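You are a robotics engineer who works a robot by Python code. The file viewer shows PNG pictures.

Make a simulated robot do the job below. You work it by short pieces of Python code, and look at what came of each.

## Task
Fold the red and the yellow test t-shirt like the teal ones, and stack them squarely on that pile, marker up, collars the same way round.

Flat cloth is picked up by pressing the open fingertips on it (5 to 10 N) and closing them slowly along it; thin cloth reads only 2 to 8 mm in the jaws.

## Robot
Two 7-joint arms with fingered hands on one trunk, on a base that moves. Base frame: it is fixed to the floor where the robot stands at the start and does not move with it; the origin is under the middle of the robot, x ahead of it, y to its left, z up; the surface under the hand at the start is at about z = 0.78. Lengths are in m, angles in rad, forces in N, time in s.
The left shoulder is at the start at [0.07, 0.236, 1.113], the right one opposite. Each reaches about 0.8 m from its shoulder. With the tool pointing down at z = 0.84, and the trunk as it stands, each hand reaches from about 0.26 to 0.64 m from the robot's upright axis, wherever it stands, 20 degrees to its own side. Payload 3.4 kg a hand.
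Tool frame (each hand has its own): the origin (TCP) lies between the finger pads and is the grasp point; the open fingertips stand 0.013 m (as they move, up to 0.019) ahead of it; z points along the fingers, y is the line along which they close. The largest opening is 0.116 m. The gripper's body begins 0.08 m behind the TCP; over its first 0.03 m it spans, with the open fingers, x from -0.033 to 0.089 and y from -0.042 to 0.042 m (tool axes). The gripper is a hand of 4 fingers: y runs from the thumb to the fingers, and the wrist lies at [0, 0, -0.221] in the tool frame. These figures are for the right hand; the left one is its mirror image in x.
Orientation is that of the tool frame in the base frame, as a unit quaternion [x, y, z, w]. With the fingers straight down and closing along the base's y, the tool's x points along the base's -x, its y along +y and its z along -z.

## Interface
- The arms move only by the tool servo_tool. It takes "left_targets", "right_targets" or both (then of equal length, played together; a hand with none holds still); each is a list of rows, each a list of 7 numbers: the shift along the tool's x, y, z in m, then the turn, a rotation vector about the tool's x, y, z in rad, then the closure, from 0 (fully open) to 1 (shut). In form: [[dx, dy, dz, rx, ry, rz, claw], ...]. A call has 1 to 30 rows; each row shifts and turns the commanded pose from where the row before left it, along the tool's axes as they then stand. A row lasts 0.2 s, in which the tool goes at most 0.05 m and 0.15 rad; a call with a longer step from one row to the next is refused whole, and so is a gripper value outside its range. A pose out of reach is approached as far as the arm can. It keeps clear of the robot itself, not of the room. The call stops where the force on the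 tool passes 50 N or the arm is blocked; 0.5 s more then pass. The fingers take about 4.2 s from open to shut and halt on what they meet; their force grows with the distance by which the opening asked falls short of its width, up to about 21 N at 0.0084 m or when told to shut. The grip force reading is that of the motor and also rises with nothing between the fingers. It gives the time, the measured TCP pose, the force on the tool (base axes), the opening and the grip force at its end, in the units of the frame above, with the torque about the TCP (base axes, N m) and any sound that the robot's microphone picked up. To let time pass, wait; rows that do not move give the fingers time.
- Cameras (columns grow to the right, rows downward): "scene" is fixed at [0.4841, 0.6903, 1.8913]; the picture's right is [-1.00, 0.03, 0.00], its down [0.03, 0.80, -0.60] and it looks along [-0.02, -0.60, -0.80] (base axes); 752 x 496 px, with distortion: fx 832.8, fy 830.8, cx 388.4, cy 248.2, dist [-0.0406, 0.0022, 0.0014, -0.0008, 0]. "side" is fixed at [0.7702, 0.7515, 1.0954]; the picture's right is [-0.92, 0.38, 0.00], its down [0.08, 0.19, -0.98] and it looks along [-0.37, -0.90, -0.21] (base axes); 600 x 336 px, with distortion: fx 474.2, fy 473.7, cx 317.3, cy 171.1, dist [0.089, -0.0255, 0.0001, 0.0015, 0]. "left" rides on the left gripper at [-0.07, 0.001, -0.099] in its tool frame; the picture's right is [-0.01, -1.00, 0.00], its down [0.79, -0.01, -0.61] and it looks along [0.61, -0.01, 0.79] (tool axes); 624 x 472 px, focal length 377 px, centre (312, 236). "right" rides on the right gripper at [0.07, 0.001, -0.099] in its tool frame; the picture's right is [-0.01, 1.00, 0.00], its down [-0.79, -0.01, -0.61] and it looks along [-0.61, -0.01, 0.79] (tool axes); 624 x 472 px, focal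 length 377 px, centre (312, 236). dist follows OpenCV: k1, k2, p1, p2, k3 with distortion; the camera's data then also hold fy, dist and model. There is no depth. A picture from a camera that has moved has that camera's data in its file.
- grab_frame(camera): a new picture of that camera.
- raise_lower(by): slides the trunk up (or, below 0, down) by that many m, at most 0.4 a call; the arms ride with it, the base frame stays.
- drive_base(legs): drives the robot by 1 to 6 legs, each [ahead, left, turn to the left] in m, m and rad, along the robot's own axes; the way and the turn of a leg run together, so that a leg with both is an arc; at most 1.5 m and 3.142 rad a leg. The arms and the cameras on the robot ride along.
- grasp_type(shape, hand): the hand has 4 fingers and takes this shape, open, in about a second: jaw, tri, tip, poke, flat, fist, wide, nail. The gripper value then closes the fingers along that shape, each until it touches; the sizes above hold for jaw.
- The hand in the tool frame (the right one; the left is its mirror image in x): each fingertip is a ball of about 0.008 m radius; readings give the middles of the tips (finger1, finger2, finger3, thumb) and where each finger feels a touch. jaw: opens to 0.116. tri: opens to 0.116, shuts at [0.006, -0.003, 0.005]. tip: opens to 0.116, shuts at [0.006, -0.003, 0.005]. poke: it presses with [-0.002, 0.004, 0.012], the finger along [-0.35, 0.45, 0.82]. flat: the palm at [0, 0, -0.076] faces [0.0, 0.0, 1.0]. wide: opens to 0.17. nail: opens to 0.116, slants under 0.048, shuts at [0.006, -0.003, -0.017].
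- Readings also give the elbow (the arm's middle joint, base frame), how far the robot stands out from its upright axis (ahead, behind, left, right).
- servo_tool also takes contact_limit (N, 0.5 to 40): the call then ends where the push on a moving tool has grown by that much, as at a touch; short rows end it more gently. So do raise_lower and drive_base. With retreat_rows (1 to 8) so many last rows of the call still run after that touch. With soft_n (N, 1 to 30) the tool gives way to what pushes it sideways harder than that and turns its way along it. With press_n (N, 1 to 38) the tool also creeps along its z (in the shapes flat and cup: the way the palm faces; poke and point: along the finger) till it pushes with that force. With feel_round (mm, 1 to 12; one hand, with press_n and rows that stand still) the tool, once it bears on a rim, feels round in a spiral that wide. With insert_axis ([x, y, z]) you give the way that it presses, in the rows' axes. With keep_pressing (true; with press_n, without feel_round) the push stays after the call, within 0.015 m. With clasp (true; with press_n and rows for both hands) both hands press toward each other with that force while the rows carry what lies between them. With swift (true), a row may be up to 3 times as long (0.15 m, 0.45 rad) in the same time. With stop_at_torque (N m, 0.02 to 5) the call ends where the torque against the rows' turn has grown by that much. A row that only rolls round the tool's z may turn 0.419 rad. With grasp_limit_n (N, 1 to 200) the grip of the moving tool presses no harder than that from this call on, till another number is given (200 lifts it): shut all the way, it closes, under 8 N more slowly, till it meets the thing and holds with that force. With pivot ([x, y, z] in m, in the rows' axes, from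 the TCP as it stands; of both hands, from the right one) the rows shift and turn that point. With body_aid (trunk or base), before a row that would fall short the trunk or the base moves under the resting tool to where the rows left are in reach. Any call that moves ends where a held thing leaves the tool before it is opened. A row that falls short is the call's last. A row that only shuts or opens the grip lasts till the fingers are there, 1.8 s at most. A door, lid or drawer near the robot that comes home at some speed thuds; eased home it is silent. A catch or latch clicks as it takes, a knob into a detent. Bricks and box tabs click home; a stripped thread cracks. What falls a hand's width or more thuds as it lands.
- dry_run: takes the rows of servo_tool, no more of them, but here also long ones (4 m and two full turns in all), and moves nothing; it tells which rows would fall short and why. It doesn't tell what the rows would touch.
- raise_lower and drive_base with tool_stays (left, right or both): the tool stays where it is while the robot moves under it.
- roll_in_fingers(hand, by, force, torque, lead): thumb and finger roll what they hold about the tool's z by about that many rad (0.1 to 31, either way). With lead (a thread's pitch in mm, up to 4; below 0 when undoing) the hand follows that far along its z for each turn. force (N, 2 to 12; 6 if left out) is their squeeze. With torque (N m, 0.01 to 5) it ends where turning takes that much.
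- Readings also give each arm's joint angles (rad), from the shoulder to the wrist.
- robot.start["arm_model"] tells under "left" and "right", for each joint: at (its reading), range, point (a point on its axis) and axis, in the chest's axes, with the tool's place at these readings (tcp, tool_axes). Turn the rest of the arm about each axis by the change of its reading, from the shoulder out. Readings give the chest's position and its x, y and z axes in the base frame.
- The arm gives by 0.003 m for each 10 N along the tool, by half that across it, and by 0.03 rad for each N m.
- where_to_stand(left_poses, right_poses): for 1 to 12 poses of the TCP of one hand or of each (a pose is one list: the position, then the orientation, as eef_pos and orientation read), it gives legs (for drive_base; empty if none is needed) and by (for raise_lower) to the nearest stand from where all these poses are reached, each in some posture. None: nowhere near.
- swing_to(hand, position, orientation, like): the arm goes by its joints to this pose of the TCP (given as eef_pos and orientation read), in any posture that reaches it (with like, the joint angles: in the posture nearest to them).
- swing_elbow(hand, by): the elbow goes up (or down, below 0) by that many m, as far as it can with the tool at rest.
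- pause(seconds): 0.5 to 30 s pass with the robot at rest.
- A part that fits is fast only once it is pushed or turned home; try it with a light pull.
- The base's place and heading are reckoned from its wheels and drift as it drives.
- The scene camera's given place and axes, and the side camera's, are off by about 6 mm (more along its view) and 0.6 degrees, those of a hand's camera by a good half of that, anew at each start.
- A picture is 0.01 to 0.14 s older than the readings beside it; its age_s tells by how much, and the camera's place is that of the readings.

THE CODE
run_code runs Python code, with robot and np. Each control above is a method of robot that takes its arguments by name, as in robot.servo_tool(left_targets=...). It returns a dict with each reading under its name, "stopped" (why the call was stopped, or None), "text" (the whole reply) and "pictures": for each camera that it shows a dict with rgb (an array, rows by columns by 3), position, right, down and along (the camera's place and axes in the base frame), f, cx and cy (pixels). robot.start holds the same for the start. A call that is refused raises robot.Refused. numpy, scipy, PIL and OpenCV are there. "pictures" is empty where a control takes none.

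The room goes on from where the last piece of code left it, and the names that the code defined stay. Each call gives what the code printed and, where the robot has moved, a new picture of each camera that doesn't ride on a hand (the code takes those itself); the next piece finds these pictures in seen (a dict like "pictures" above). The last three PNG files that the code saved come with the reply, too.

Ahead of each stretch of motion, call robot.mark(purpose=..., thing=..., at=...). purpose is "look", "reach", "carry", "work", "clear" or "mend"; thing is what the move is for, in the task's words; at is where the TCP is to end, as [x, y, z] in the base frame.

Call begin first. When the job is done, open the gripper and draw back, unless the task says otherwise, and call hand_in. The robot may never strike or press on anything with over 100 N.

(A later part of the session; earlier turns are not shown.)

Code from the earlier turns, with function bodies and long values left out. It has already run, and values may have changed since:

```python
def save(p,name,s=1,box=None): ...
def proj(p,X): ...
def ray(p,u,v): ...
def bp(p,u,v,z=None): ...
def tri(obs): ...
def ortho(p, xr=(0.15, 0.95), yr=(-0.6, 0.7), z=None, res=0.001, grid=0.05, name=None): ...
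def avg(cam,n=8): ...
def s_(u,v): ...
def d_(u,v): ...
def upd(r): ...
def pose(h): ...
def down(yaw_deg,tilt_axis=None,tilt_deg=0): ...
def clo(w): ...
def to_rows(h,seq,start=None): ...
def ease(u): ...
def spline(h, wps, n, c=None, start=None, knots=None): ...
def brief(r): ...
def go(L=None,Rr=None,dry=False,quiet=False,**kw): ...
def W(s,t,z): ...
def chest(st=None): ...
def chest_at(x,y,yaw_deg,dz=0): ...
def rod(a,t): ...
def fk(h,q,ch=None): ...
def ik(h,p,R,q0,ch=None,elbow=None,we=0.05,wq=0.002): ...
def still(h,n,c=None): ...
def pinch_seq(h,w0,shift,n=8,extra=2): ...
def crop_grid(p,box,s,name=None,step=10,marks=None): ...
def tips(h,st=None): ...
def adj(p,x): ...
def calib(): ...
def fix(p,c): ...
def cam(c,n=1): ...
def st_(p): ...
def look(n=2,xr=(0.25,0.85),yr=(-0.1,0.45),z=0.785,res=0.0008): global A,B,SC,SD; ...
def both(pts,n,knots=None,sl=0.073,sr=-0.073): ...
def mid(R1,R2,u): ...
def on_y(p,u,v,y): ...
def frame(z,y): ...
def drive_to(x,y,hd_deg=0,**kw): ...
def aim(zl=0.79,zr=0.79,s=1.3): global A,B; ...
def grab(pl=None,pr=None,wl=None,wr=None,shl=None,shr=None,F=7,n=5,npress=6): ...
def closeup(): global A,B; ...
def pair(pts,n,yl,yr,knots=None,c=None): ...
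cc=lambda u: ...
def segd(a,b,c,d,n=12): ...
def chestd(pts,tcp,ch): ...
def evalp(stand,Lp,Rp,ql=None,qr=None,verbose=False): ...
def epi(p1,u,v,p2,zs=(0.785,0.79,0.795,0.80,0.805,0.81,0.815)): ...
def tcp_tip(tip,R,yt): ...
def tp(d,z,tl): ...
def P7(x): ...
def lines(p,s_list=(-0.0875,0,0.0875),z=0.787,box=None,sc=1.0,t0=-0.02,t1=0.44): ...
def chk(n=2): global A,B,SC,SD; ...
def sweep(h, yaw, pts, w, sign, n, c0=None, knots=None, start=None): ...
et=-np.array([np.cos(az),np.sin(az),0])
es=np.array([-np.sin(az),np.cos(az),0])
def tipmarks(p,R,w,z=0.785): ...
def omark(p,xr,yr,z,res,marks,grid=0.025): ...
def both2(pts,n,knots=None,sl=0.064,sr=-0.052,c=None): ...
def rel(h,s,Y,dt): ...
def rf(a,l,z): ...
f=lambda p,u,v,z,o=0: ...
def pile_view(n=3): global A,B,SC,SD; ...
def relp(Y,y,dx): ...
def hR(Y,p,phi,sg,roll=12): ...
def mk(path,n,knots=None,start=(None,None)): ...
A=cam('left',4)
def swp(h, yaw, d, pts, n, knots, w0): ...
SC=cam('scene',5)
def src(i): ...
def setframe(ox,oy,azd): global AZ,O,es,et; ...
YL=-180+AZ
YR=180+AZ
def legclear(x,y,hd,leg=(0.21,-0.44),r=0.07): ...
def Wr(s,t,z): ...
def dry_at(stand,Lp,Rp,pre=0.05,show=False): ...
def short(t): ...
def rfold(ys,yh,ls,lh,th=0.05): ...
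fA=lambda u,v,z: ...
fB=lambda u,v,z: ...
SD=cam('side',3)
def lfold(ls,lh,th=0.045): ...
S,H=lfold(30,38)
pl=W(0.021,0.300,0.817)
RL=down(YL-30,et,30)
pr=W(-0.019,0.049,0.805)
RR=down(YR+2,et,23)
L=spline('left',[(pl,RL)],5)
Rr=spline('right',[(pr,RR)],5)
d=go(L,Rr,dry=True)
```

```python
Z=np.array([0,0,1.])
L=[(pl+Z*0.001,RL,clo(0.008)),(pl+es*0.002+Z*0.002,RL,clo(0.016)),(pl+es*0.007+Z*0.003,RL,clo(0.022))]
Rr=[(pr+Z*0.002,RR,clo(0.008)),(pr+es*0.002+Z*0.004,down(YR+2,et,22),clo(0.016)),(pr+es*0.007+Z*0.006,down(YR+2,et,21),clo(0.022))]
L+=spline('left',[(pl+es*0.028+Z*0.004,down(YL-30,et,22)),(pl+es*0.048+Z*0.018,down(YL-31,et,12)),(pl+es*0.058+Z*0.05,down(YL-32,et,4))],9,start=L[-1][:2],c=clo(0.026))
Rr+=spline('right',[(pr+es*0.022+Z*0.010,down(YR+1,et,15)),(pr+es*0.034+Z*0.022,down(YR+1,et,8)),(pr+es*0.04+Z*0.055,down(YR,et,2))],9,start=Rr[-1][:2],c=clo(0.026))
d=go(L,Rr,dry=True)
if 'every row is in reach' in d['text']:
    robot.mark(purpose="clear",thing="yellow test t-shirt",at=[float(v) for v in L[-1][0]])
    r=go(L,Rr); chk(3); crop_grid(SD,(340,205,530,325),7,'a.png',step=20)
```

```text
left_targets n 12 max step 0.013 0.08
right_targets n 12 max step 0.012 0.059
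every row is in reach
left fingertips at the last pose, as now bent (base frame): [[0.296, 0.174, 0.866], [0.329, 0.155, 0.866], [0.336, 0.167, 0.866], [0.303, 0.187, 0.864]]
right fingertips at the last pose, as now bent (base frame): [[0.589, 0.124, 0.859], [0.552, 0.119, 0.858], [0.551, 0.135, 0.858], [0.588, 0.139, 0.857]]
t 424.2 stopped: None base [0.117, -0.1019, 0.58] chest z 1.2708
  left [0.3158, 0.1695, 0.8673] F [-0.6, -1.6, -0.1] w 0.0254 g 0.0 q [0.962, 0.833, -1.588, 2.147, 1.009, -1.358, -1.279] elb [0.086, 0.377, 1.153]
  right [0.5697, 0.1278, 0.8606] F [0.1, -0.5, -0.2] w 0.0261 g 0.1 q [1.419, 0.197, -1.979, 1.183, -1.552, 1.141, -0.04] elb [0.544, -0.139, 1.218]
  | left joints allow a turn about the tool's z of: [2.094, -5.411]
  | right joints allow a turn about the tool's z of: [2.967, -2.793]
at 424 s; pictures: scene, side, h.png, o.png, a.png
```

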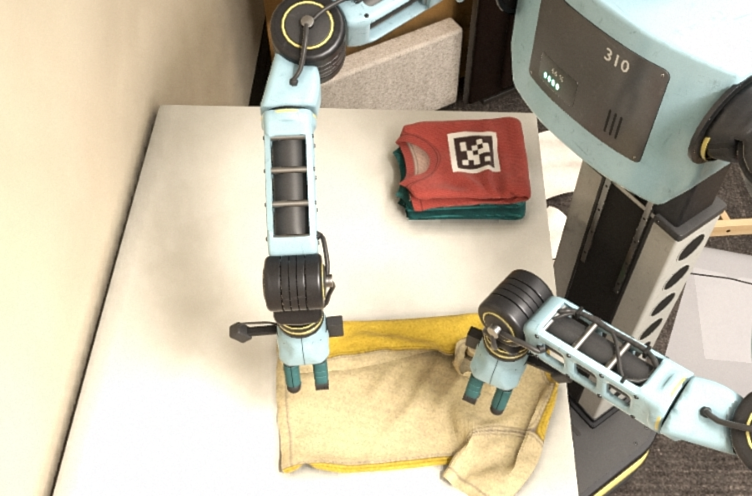

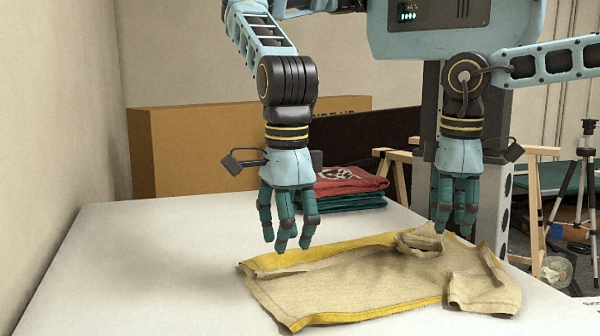

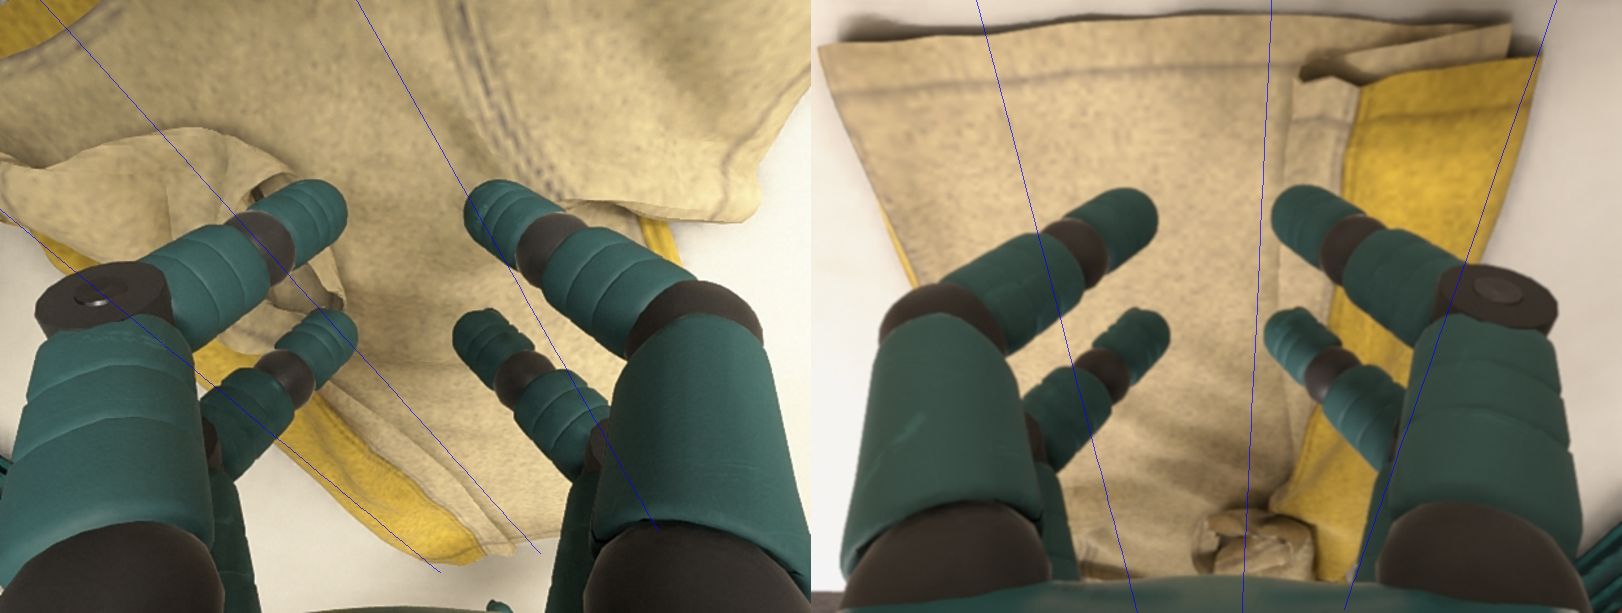

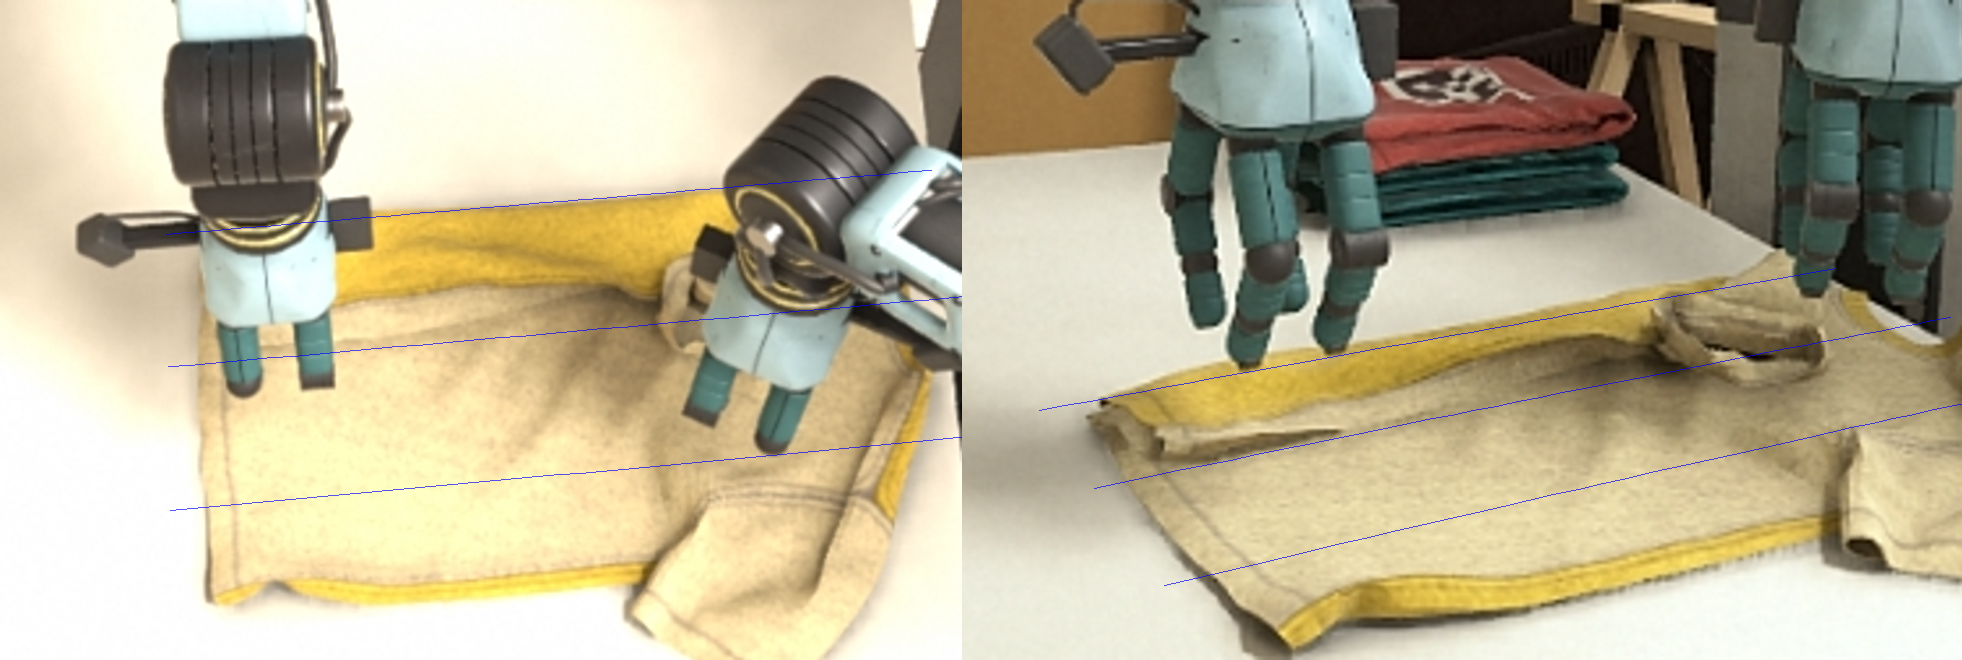

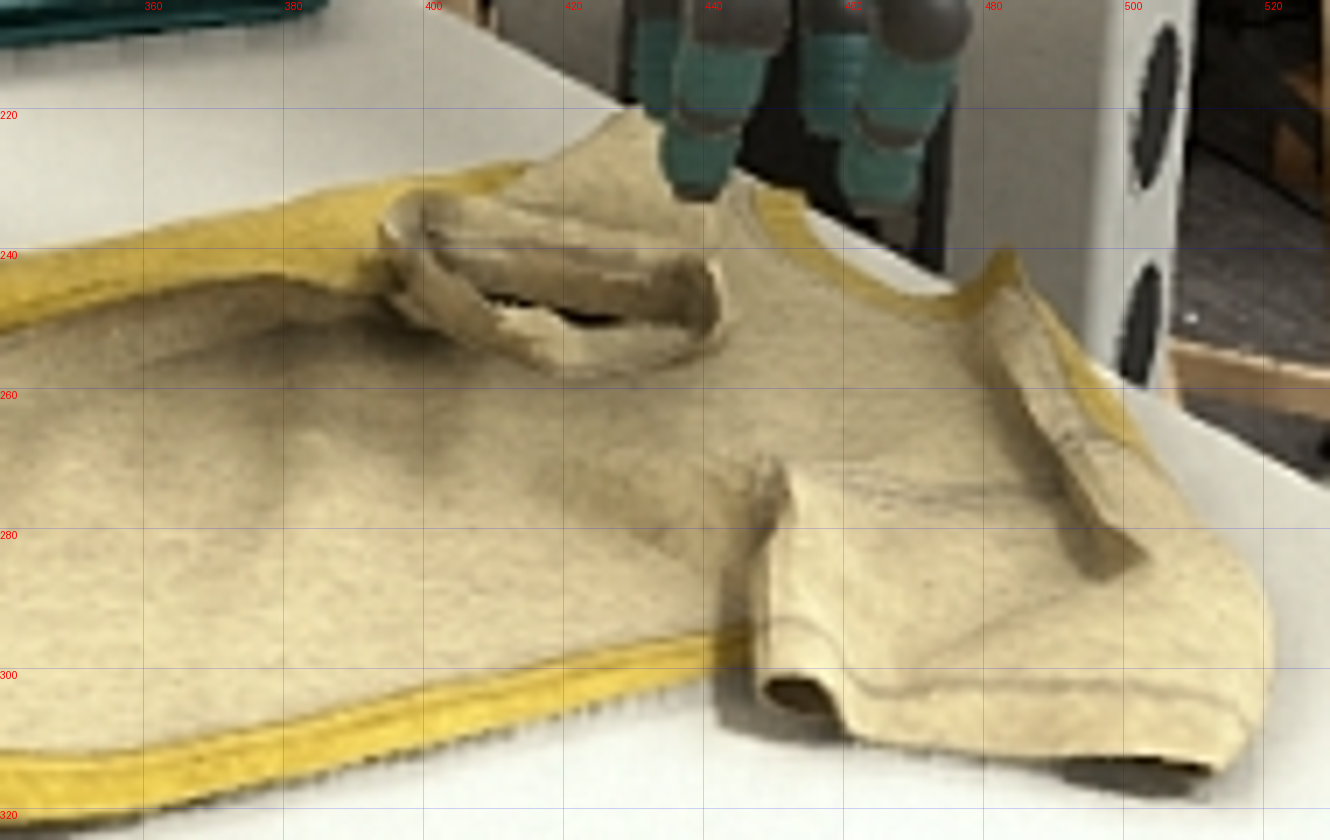

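```python
robot.mark(purpose="reach",thing="yellow test t-shirt, left shoulder and hem corner",at=[0.29,0.225,0.80])
r=drive_to(0.115,-0.06,43)
chk(4)
save(np.hstack([ortho(A,xr=(0.17,0.45),yr=(0.05,0.38),z=0.79,res=0.0005,grid=0.025),ortho(SD,xr=(0.17,0.45),yr=(0.05,0.38),z=0.79,res=0.0005,grid=0.025)]),'a.png')
```

```text
t 426.1 stopped: None base [0.1109, -0.0647, 0.743] chest z 1.2708
  left [0.2655, 0.2411, 0.8673] F [-0.8, -1.5, 0.1] w 0.0254 g 0.0 q [0.962, 0.834, -1.588, 2.147, 1.009, -1.358, -1.281] elb [0.004, 0.408, 1.153]
  right [0.5235, 0.2418, 0.8601] F [-0.2, 0.2, 0.1] w 0.0261 g 0.1 q [1.417, 0.195, -1.979, 1.178, -1.552, 1.141, -0.044] elb [0.541, -0.025, 1.218]
at 426 s; pictures: scene, side, h.png, o.png, a.png
```

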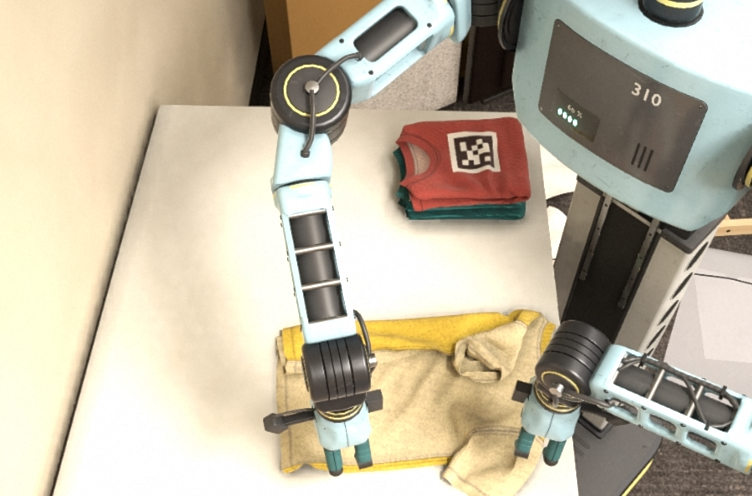

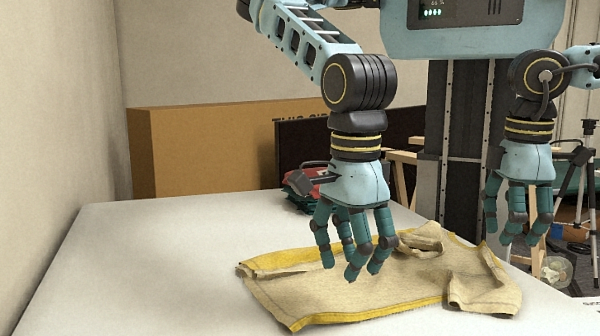

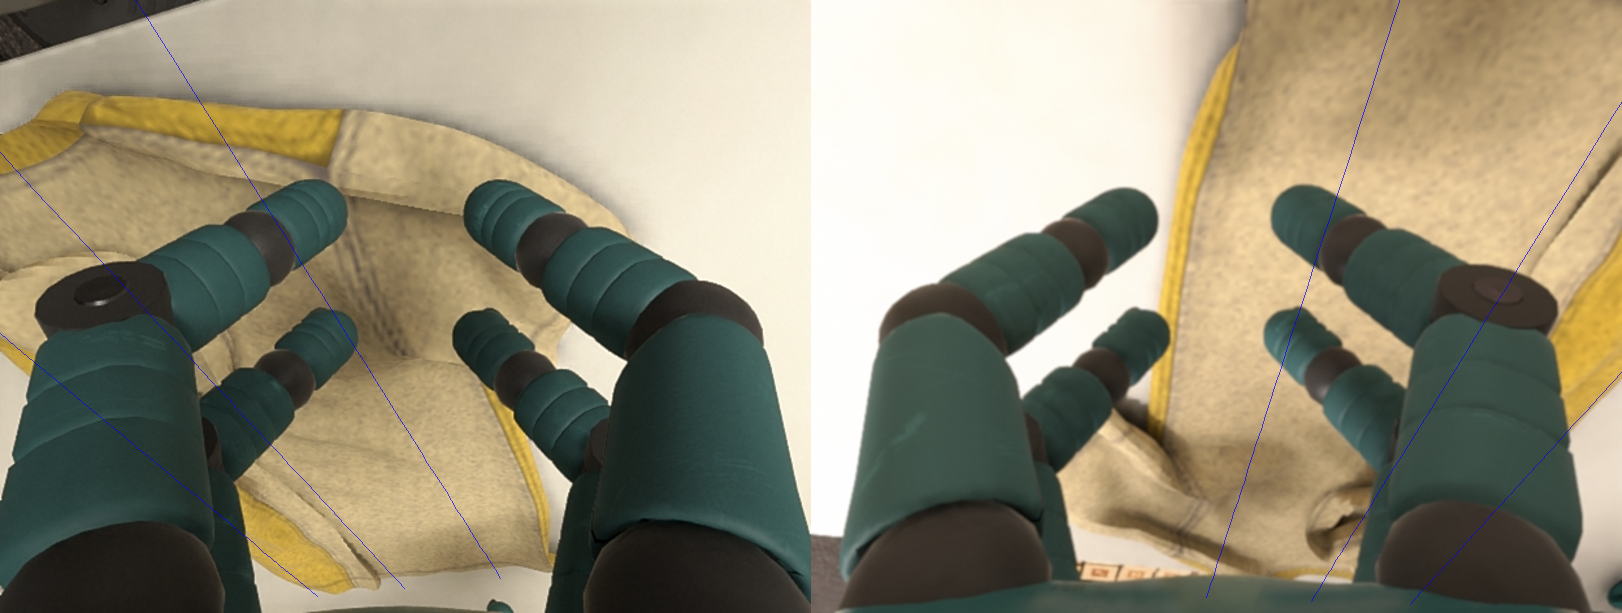

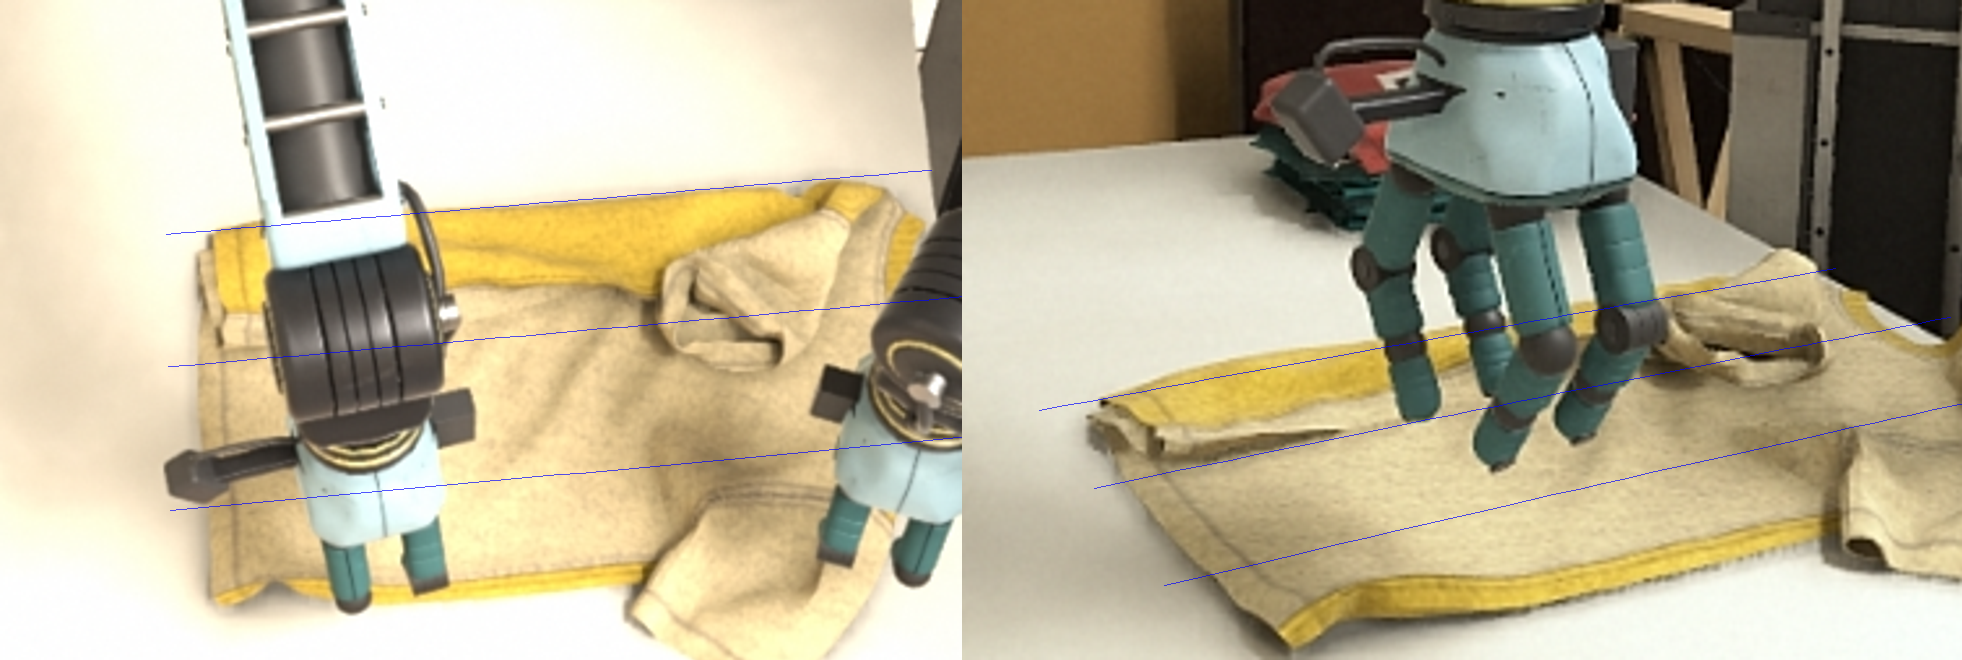

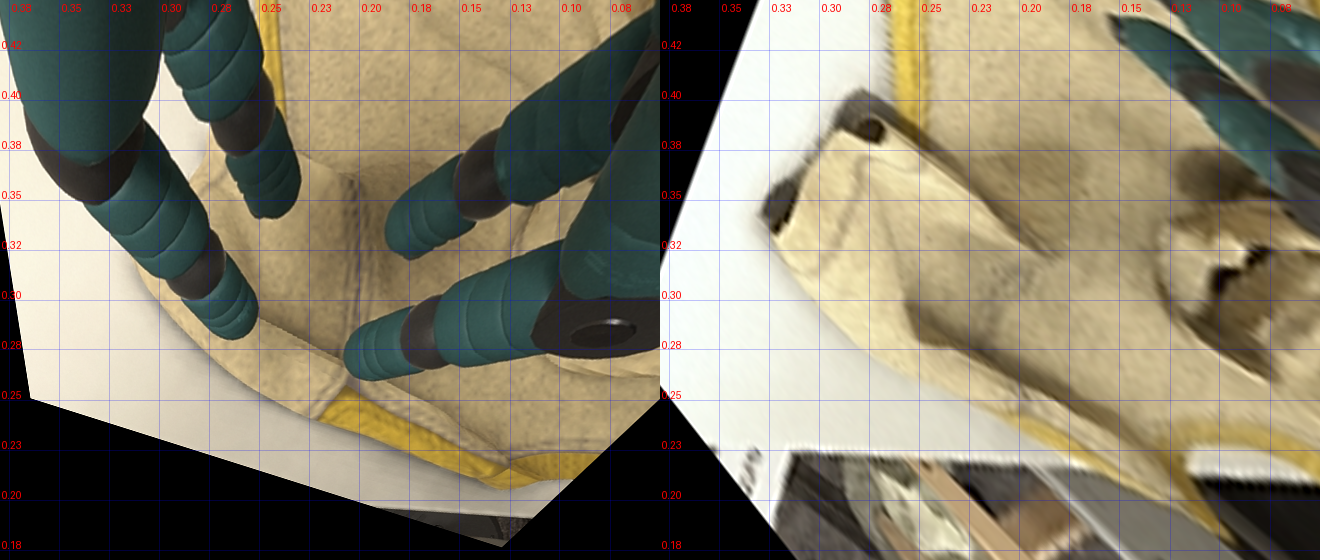

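```python
SC=cam('scene',10);SD=cam('side',8)
crop_grid(SC,(435,300,560,400),9,'a.png',step=10)
crop_grid(SD,(385,210,475,275),12,'b.png',step=10)
for nm,ob in {'cuff far-left':[(SC,455,352),(SD,395,236)],'cuff near-right':[(SC,500,373),(SD,441,247)],'shoulder top':[(SC,523,319),(SD,430,220)]}.items():
    print(nm,tri(ob))
```

```text
cuff far-left (array([0.3603, 0.0893, 0.8181]), [array([-1. , -0.8]), array([1.1, 0.4])])
cuff near-right (array([0.2927, 0.1196, 0.801 ]), [array([0.9, 0.7]), array([-1. , -0.3])])
shoulder top (array([0.2526, 0.0359, 0.8176]), [array([-0.8, -0.7]), array([0.8, 0.3])])
at 426 s; pictures: a.png, b.png
```

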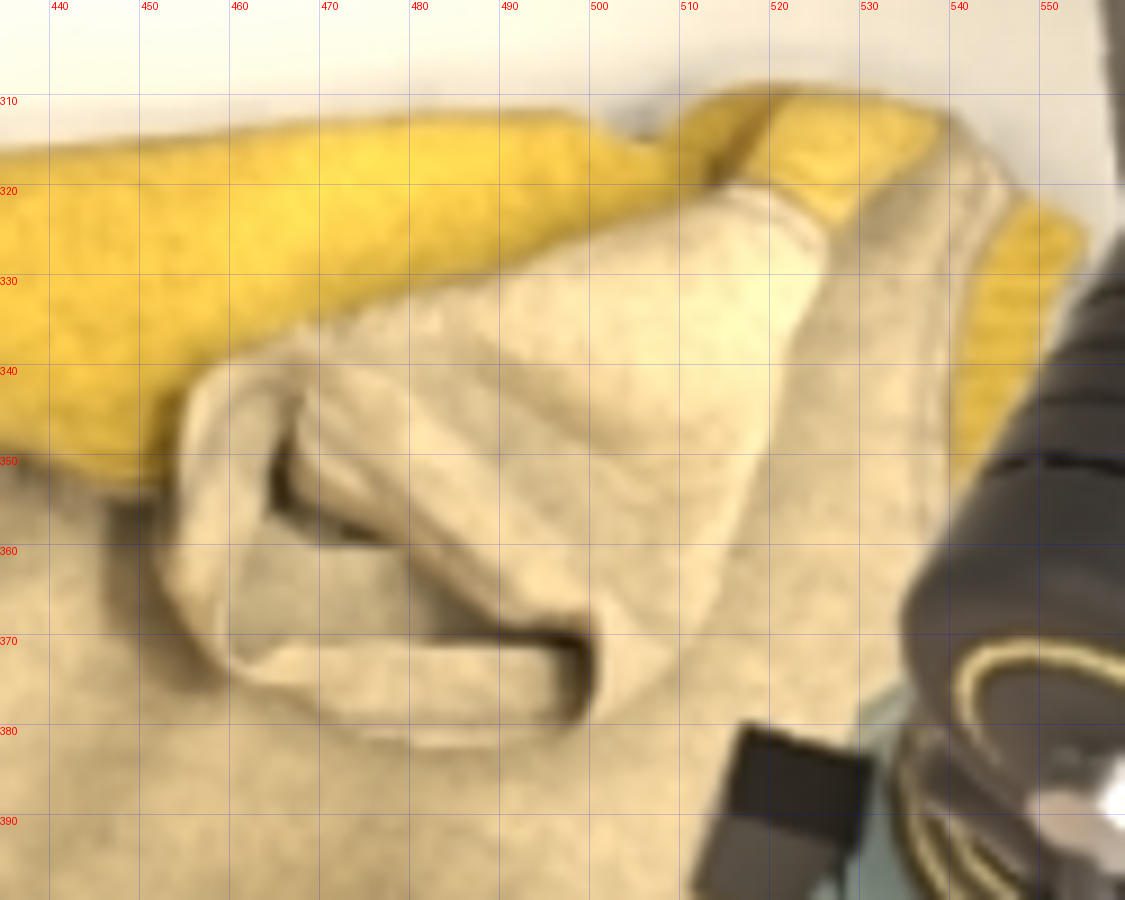

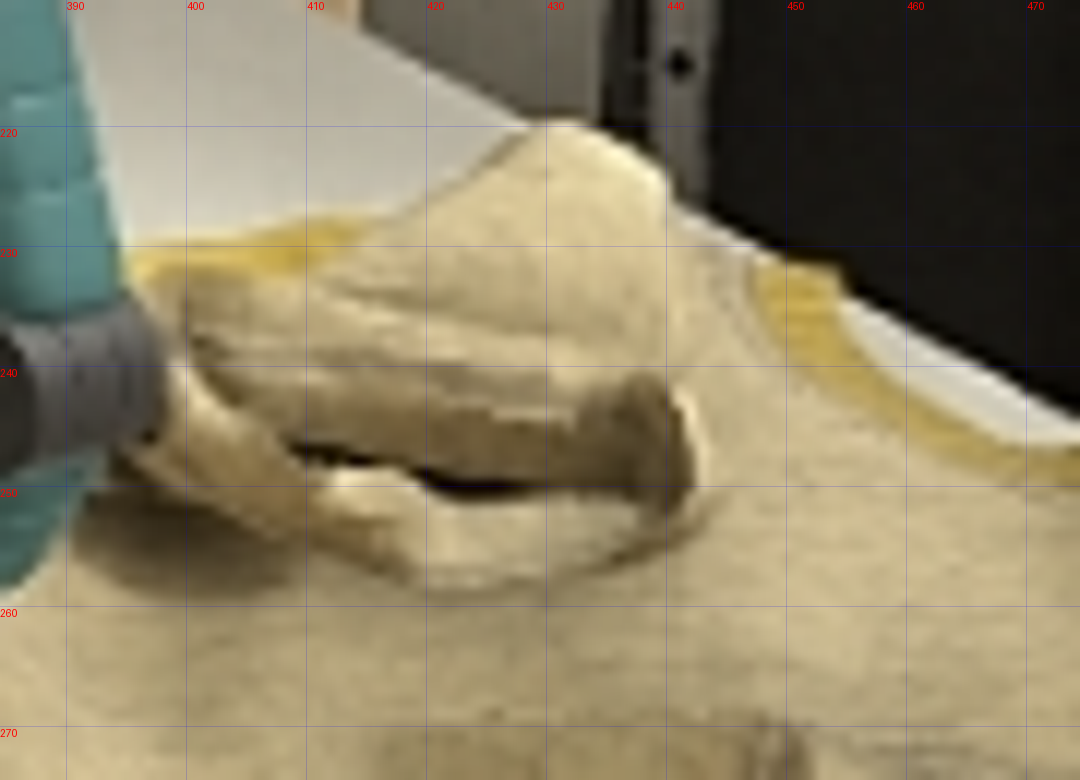

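```python
dS=np.array([0.42,0.9]); c0=np.array([0.318,0.066])
pl=[(*(c0+[-0.004,0.004]),0.845,16,0.036),(*c0,0.813,20,0.036),(*(c0+0.022*dS),0.807,20,0.036),(*(c0+0.055*dS),0.805,20,0.036),(*(c0+0.088*dS),0.803,17,0.034)]
L=swp('left',-205,dS,pl,22,[0,0.48,0.62,0.73,0.87,1],0.026)
d=go(L,dry=True)
```

```text
left_targets n 22 max step 0.02 0.052
every row is in reach
left fingertips at the last pose, as now bent (base frame): [[0.339, 0.157, 0.804], [0.374, 0.141, 0.805], [0.391, 0.178, 0.816], [0.356, 0.194, 0.816]]
at 426 s; pictures: scene, side
```

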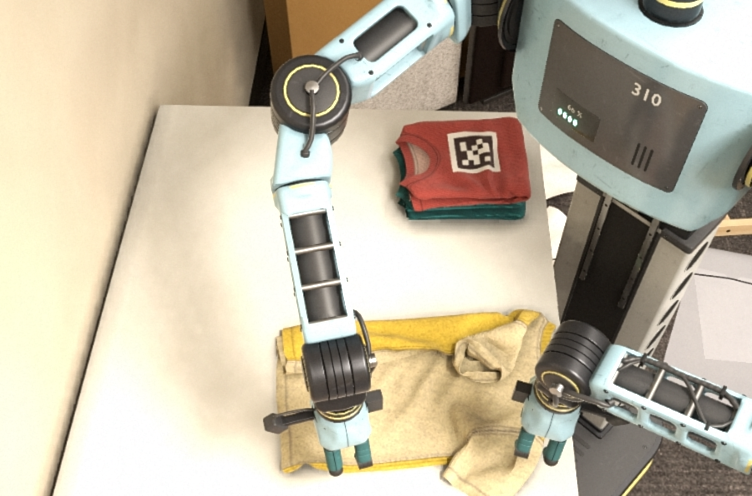

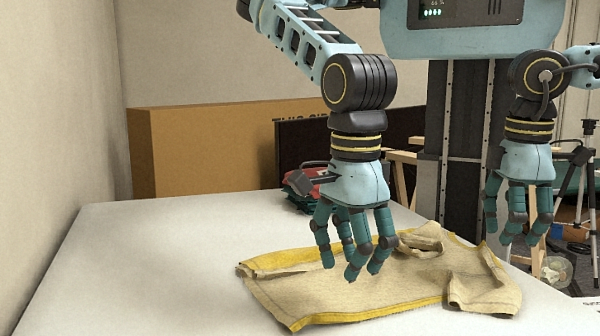

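```python
c0=np.array([0.311,0.066])
pl=[(*(c0+[-0.004,0.004]),0.845,16,0.036),(*c0,0.813,20,0.036),(*(c0+0.022*dS),0.806,20,0.036),(*(c0+0.055*dS),0.803,20,0.036),(*(c0+0.088*dS),0.802,17,0.034)]
L=swp('left',-205,dS,pl,20,[0,0.48,0.62,0.73,0.87,1],0.026)
robot.mark(purpose="work",thing="yellow test t-shirt, smooth the folded right cuff",at=[float(v) for v in L[-1][0]])
r=go(L); chk(3); crop_grid(SD,(340,205,530,325),7,'a.png',step=20)
```

```text
t 430.9 stopped: None base [0.1109, -0.0647, 0.743] chest z 1.2708
  left [0.3575, 0.1651, 0.8143] F [0.1, -0.8, 1.0] w 0.0331 g 0.1 q [0.941, 0.23, -1.817, 1.784, 0.607, -1.524, -1.014] elb [0.14, 0.332, 1.105]
  right [0.5237, 0.2419, 0.8599] F [-0.6, -0.7, 0.1] w 0.0261 g 0.1 q [1.417, 0.195, -1.979, 1.18, -1.552, 1.141, -0.044] elb [0.541, -0.025, 1.218]
  | left joints allow a turn about the tool's z of: [2.443, -4.887]
at 431 s; pictures: scene, side, h.png, o.png, a.png
```

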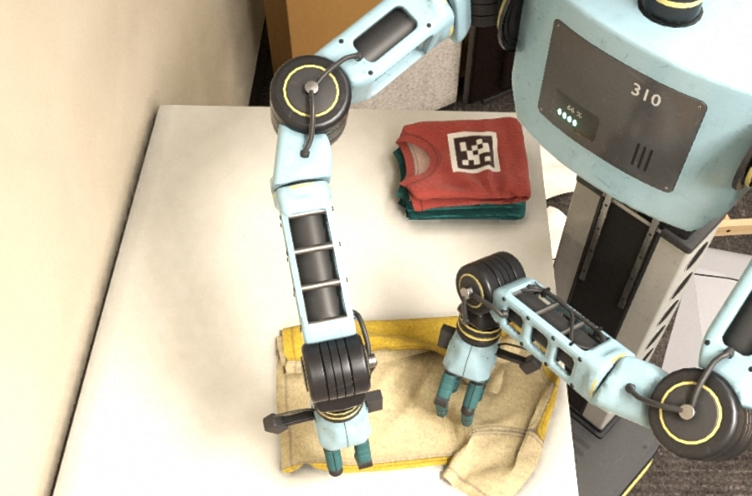

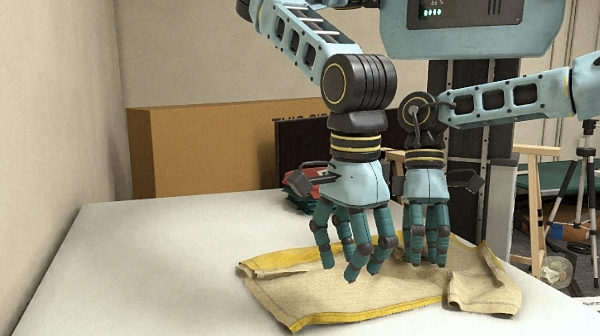

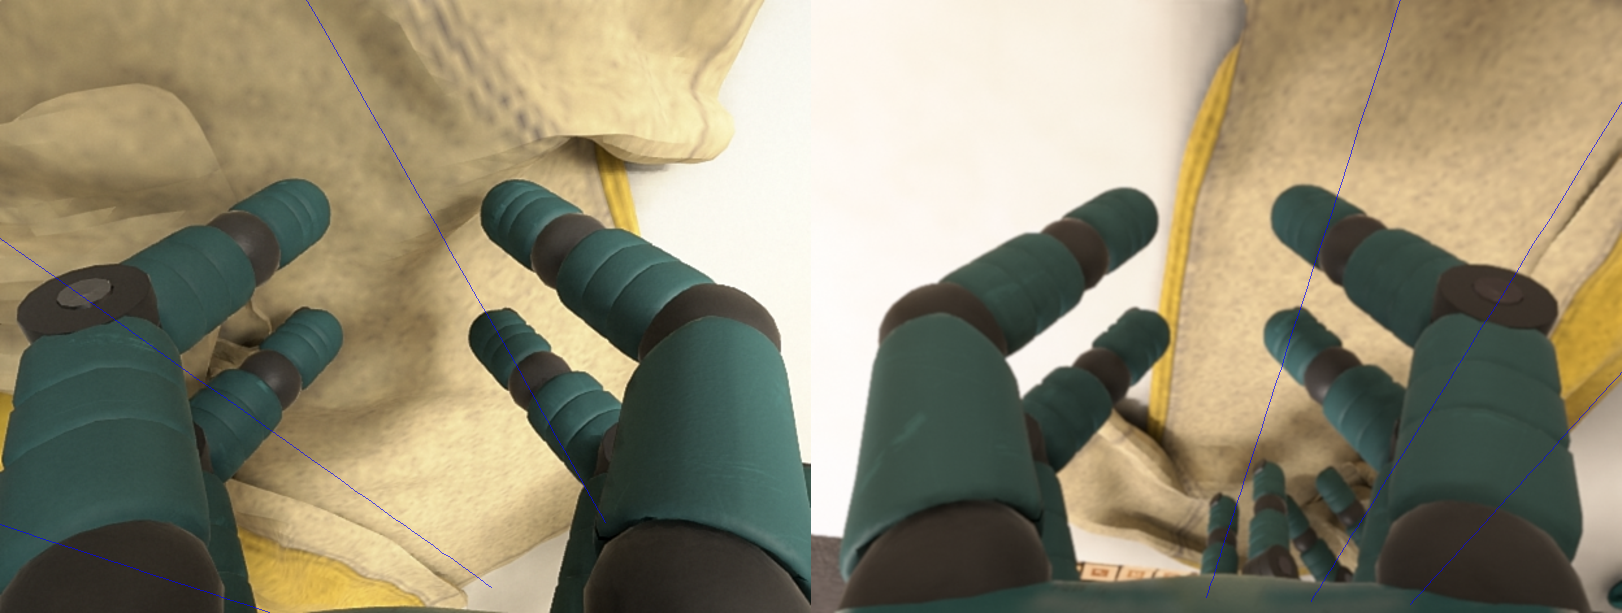

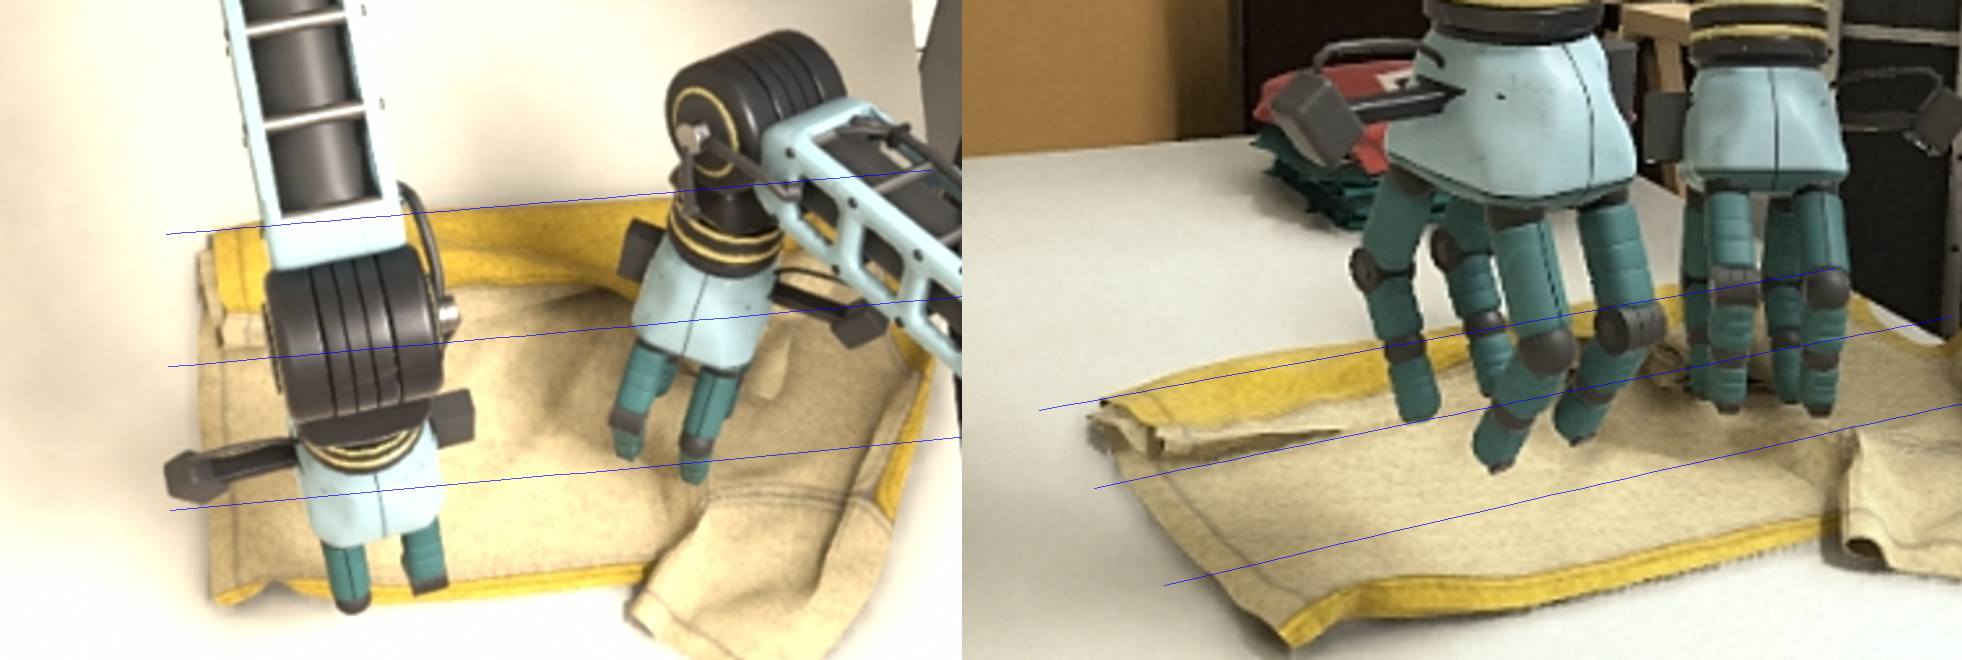

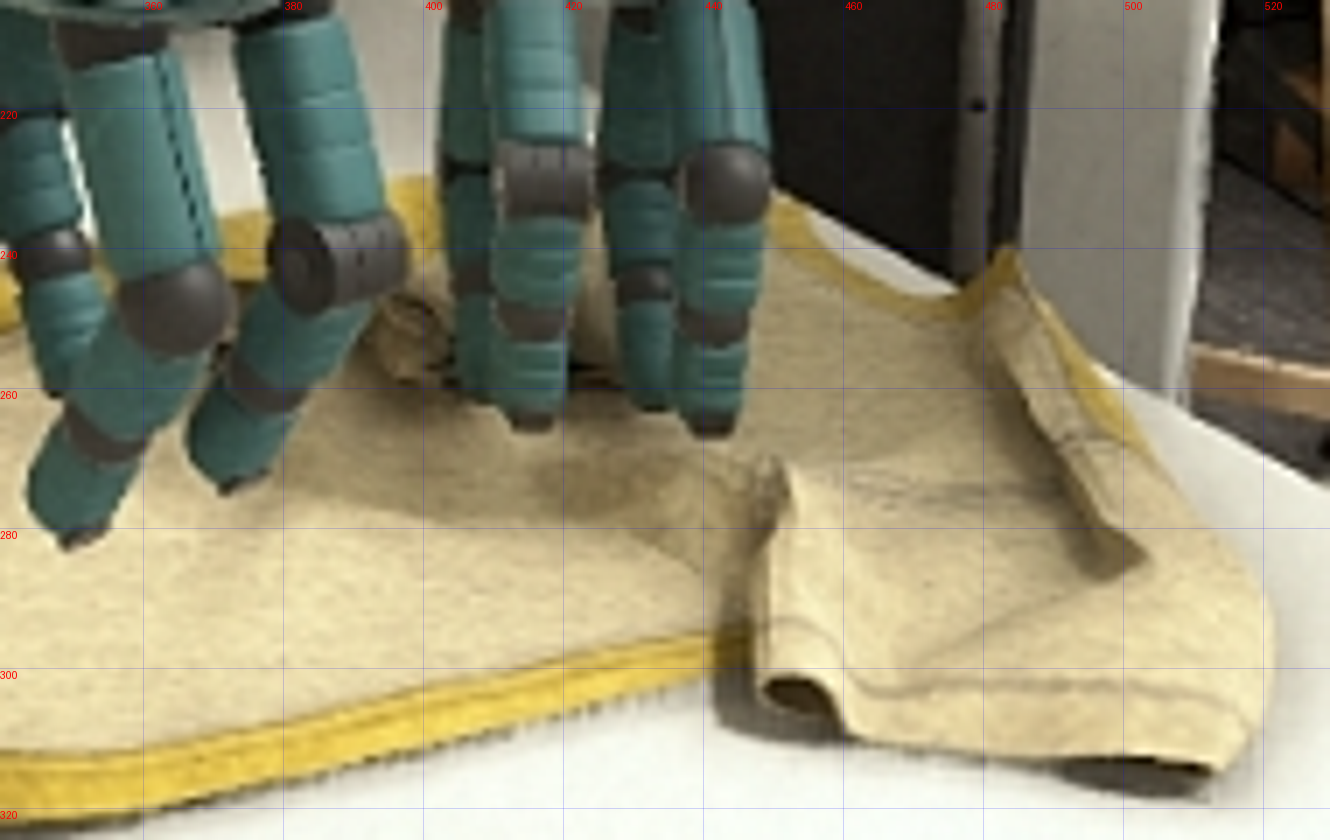

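```python
dT=np.array([-0.866,0.5,0]); axT=np.cross([0,0,-1.],dT)
def rowpose(x,y,z,tl,yaw=-210):
    R=down(yaw,axT,tl); xt=-0.019*np.sign(R.apply([1,0,0])@dT)
    return np.array([x,y,z])-R.apply([xt,0,0.005]),R
b0=np.array([0.314,0.214]); D2=dT[:2]
pl,Rl=pose('left')
wps=[(pl+[-0.008,0.018,0.028],down(-207,axT,6)),rowpose(*(b0+0.002*D2),0.826,20),rowpose(*(b0+0.006*D2),0.799,24),rowpose(*(b0+0.05*D2),0.797,24),rowpose(*(b0+0.09*D2),0.798,22),rowpose(*(b0+0.106*D2),0.804,20)]
L=spline('left',wps,24,c=clo(0.028),knots=[0,0.2,0.38,0.52,0.72,0.91,1])
Rr=spline('right',[(np.array([0.577,0.238,0.832]),down(180))],12,c=clo(0.028)); Rr+=[Rr[-1]]*12
d=go(L,Rr,dry=True)
if 'every row is in reach' in d['text']:
    robot.mark(purpose="work",thing="yellow test t-shirt, unroll the left shoulder",at=[float(v) for v in L[-1][0]])
    r=go(L,Rr); chk(3); crop_grid(SD,(340,205,560,335),6,'a.png',step=20)
```

```text
left_targets n 24 max step 0.028 0.085
right_targets n 24 max step 0.008 0.03
every row is in reach
left fingertips at the last pose, as now bent (base frame): [[0.178, 0.264, 0.817], [0.209, 0.246, 0.804], [0.234, 0.289, 0.804], [0.203, 0.307, 0.817]]
right fingertips at the last pose, as now bent (base frame): [[0.596, 0.218, 0.827], [0.558, 0.218, 0.828], [0.558, 0.26, 0.827], [0.595, 0.26, 0.827]]
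t 436.9 stopped: None base [0.1109, -0.0647, 0.743] chest z 1.2709
  left [0.2077, 0.2757, 0.815] F [-0.5, -1.6, 1.5] w 0.0273 g 0.2 q [1.004, 0.677, -1.808, 1.951, 0.965, -1.58, -1.401] elb [0.044, 0.399, 1.142]
  right [0.5764, 0.2391, 0.8317] F [-0.1, 0.0, 0.3] w 0.0277 g 0.1 q [1.333, 0.209, -1.958, 0.976, -1.522, 1.075, -0.031] elb [0.539, -0.032, 1.196]
  | left joints allow a turn about the tool's z of: [1.745, -5.585]
  | right joints allow a turn about the tool's z of: [2.967, -2.967]
at 437 s; pictures: scene, side, h.png, o.png, a.png
```

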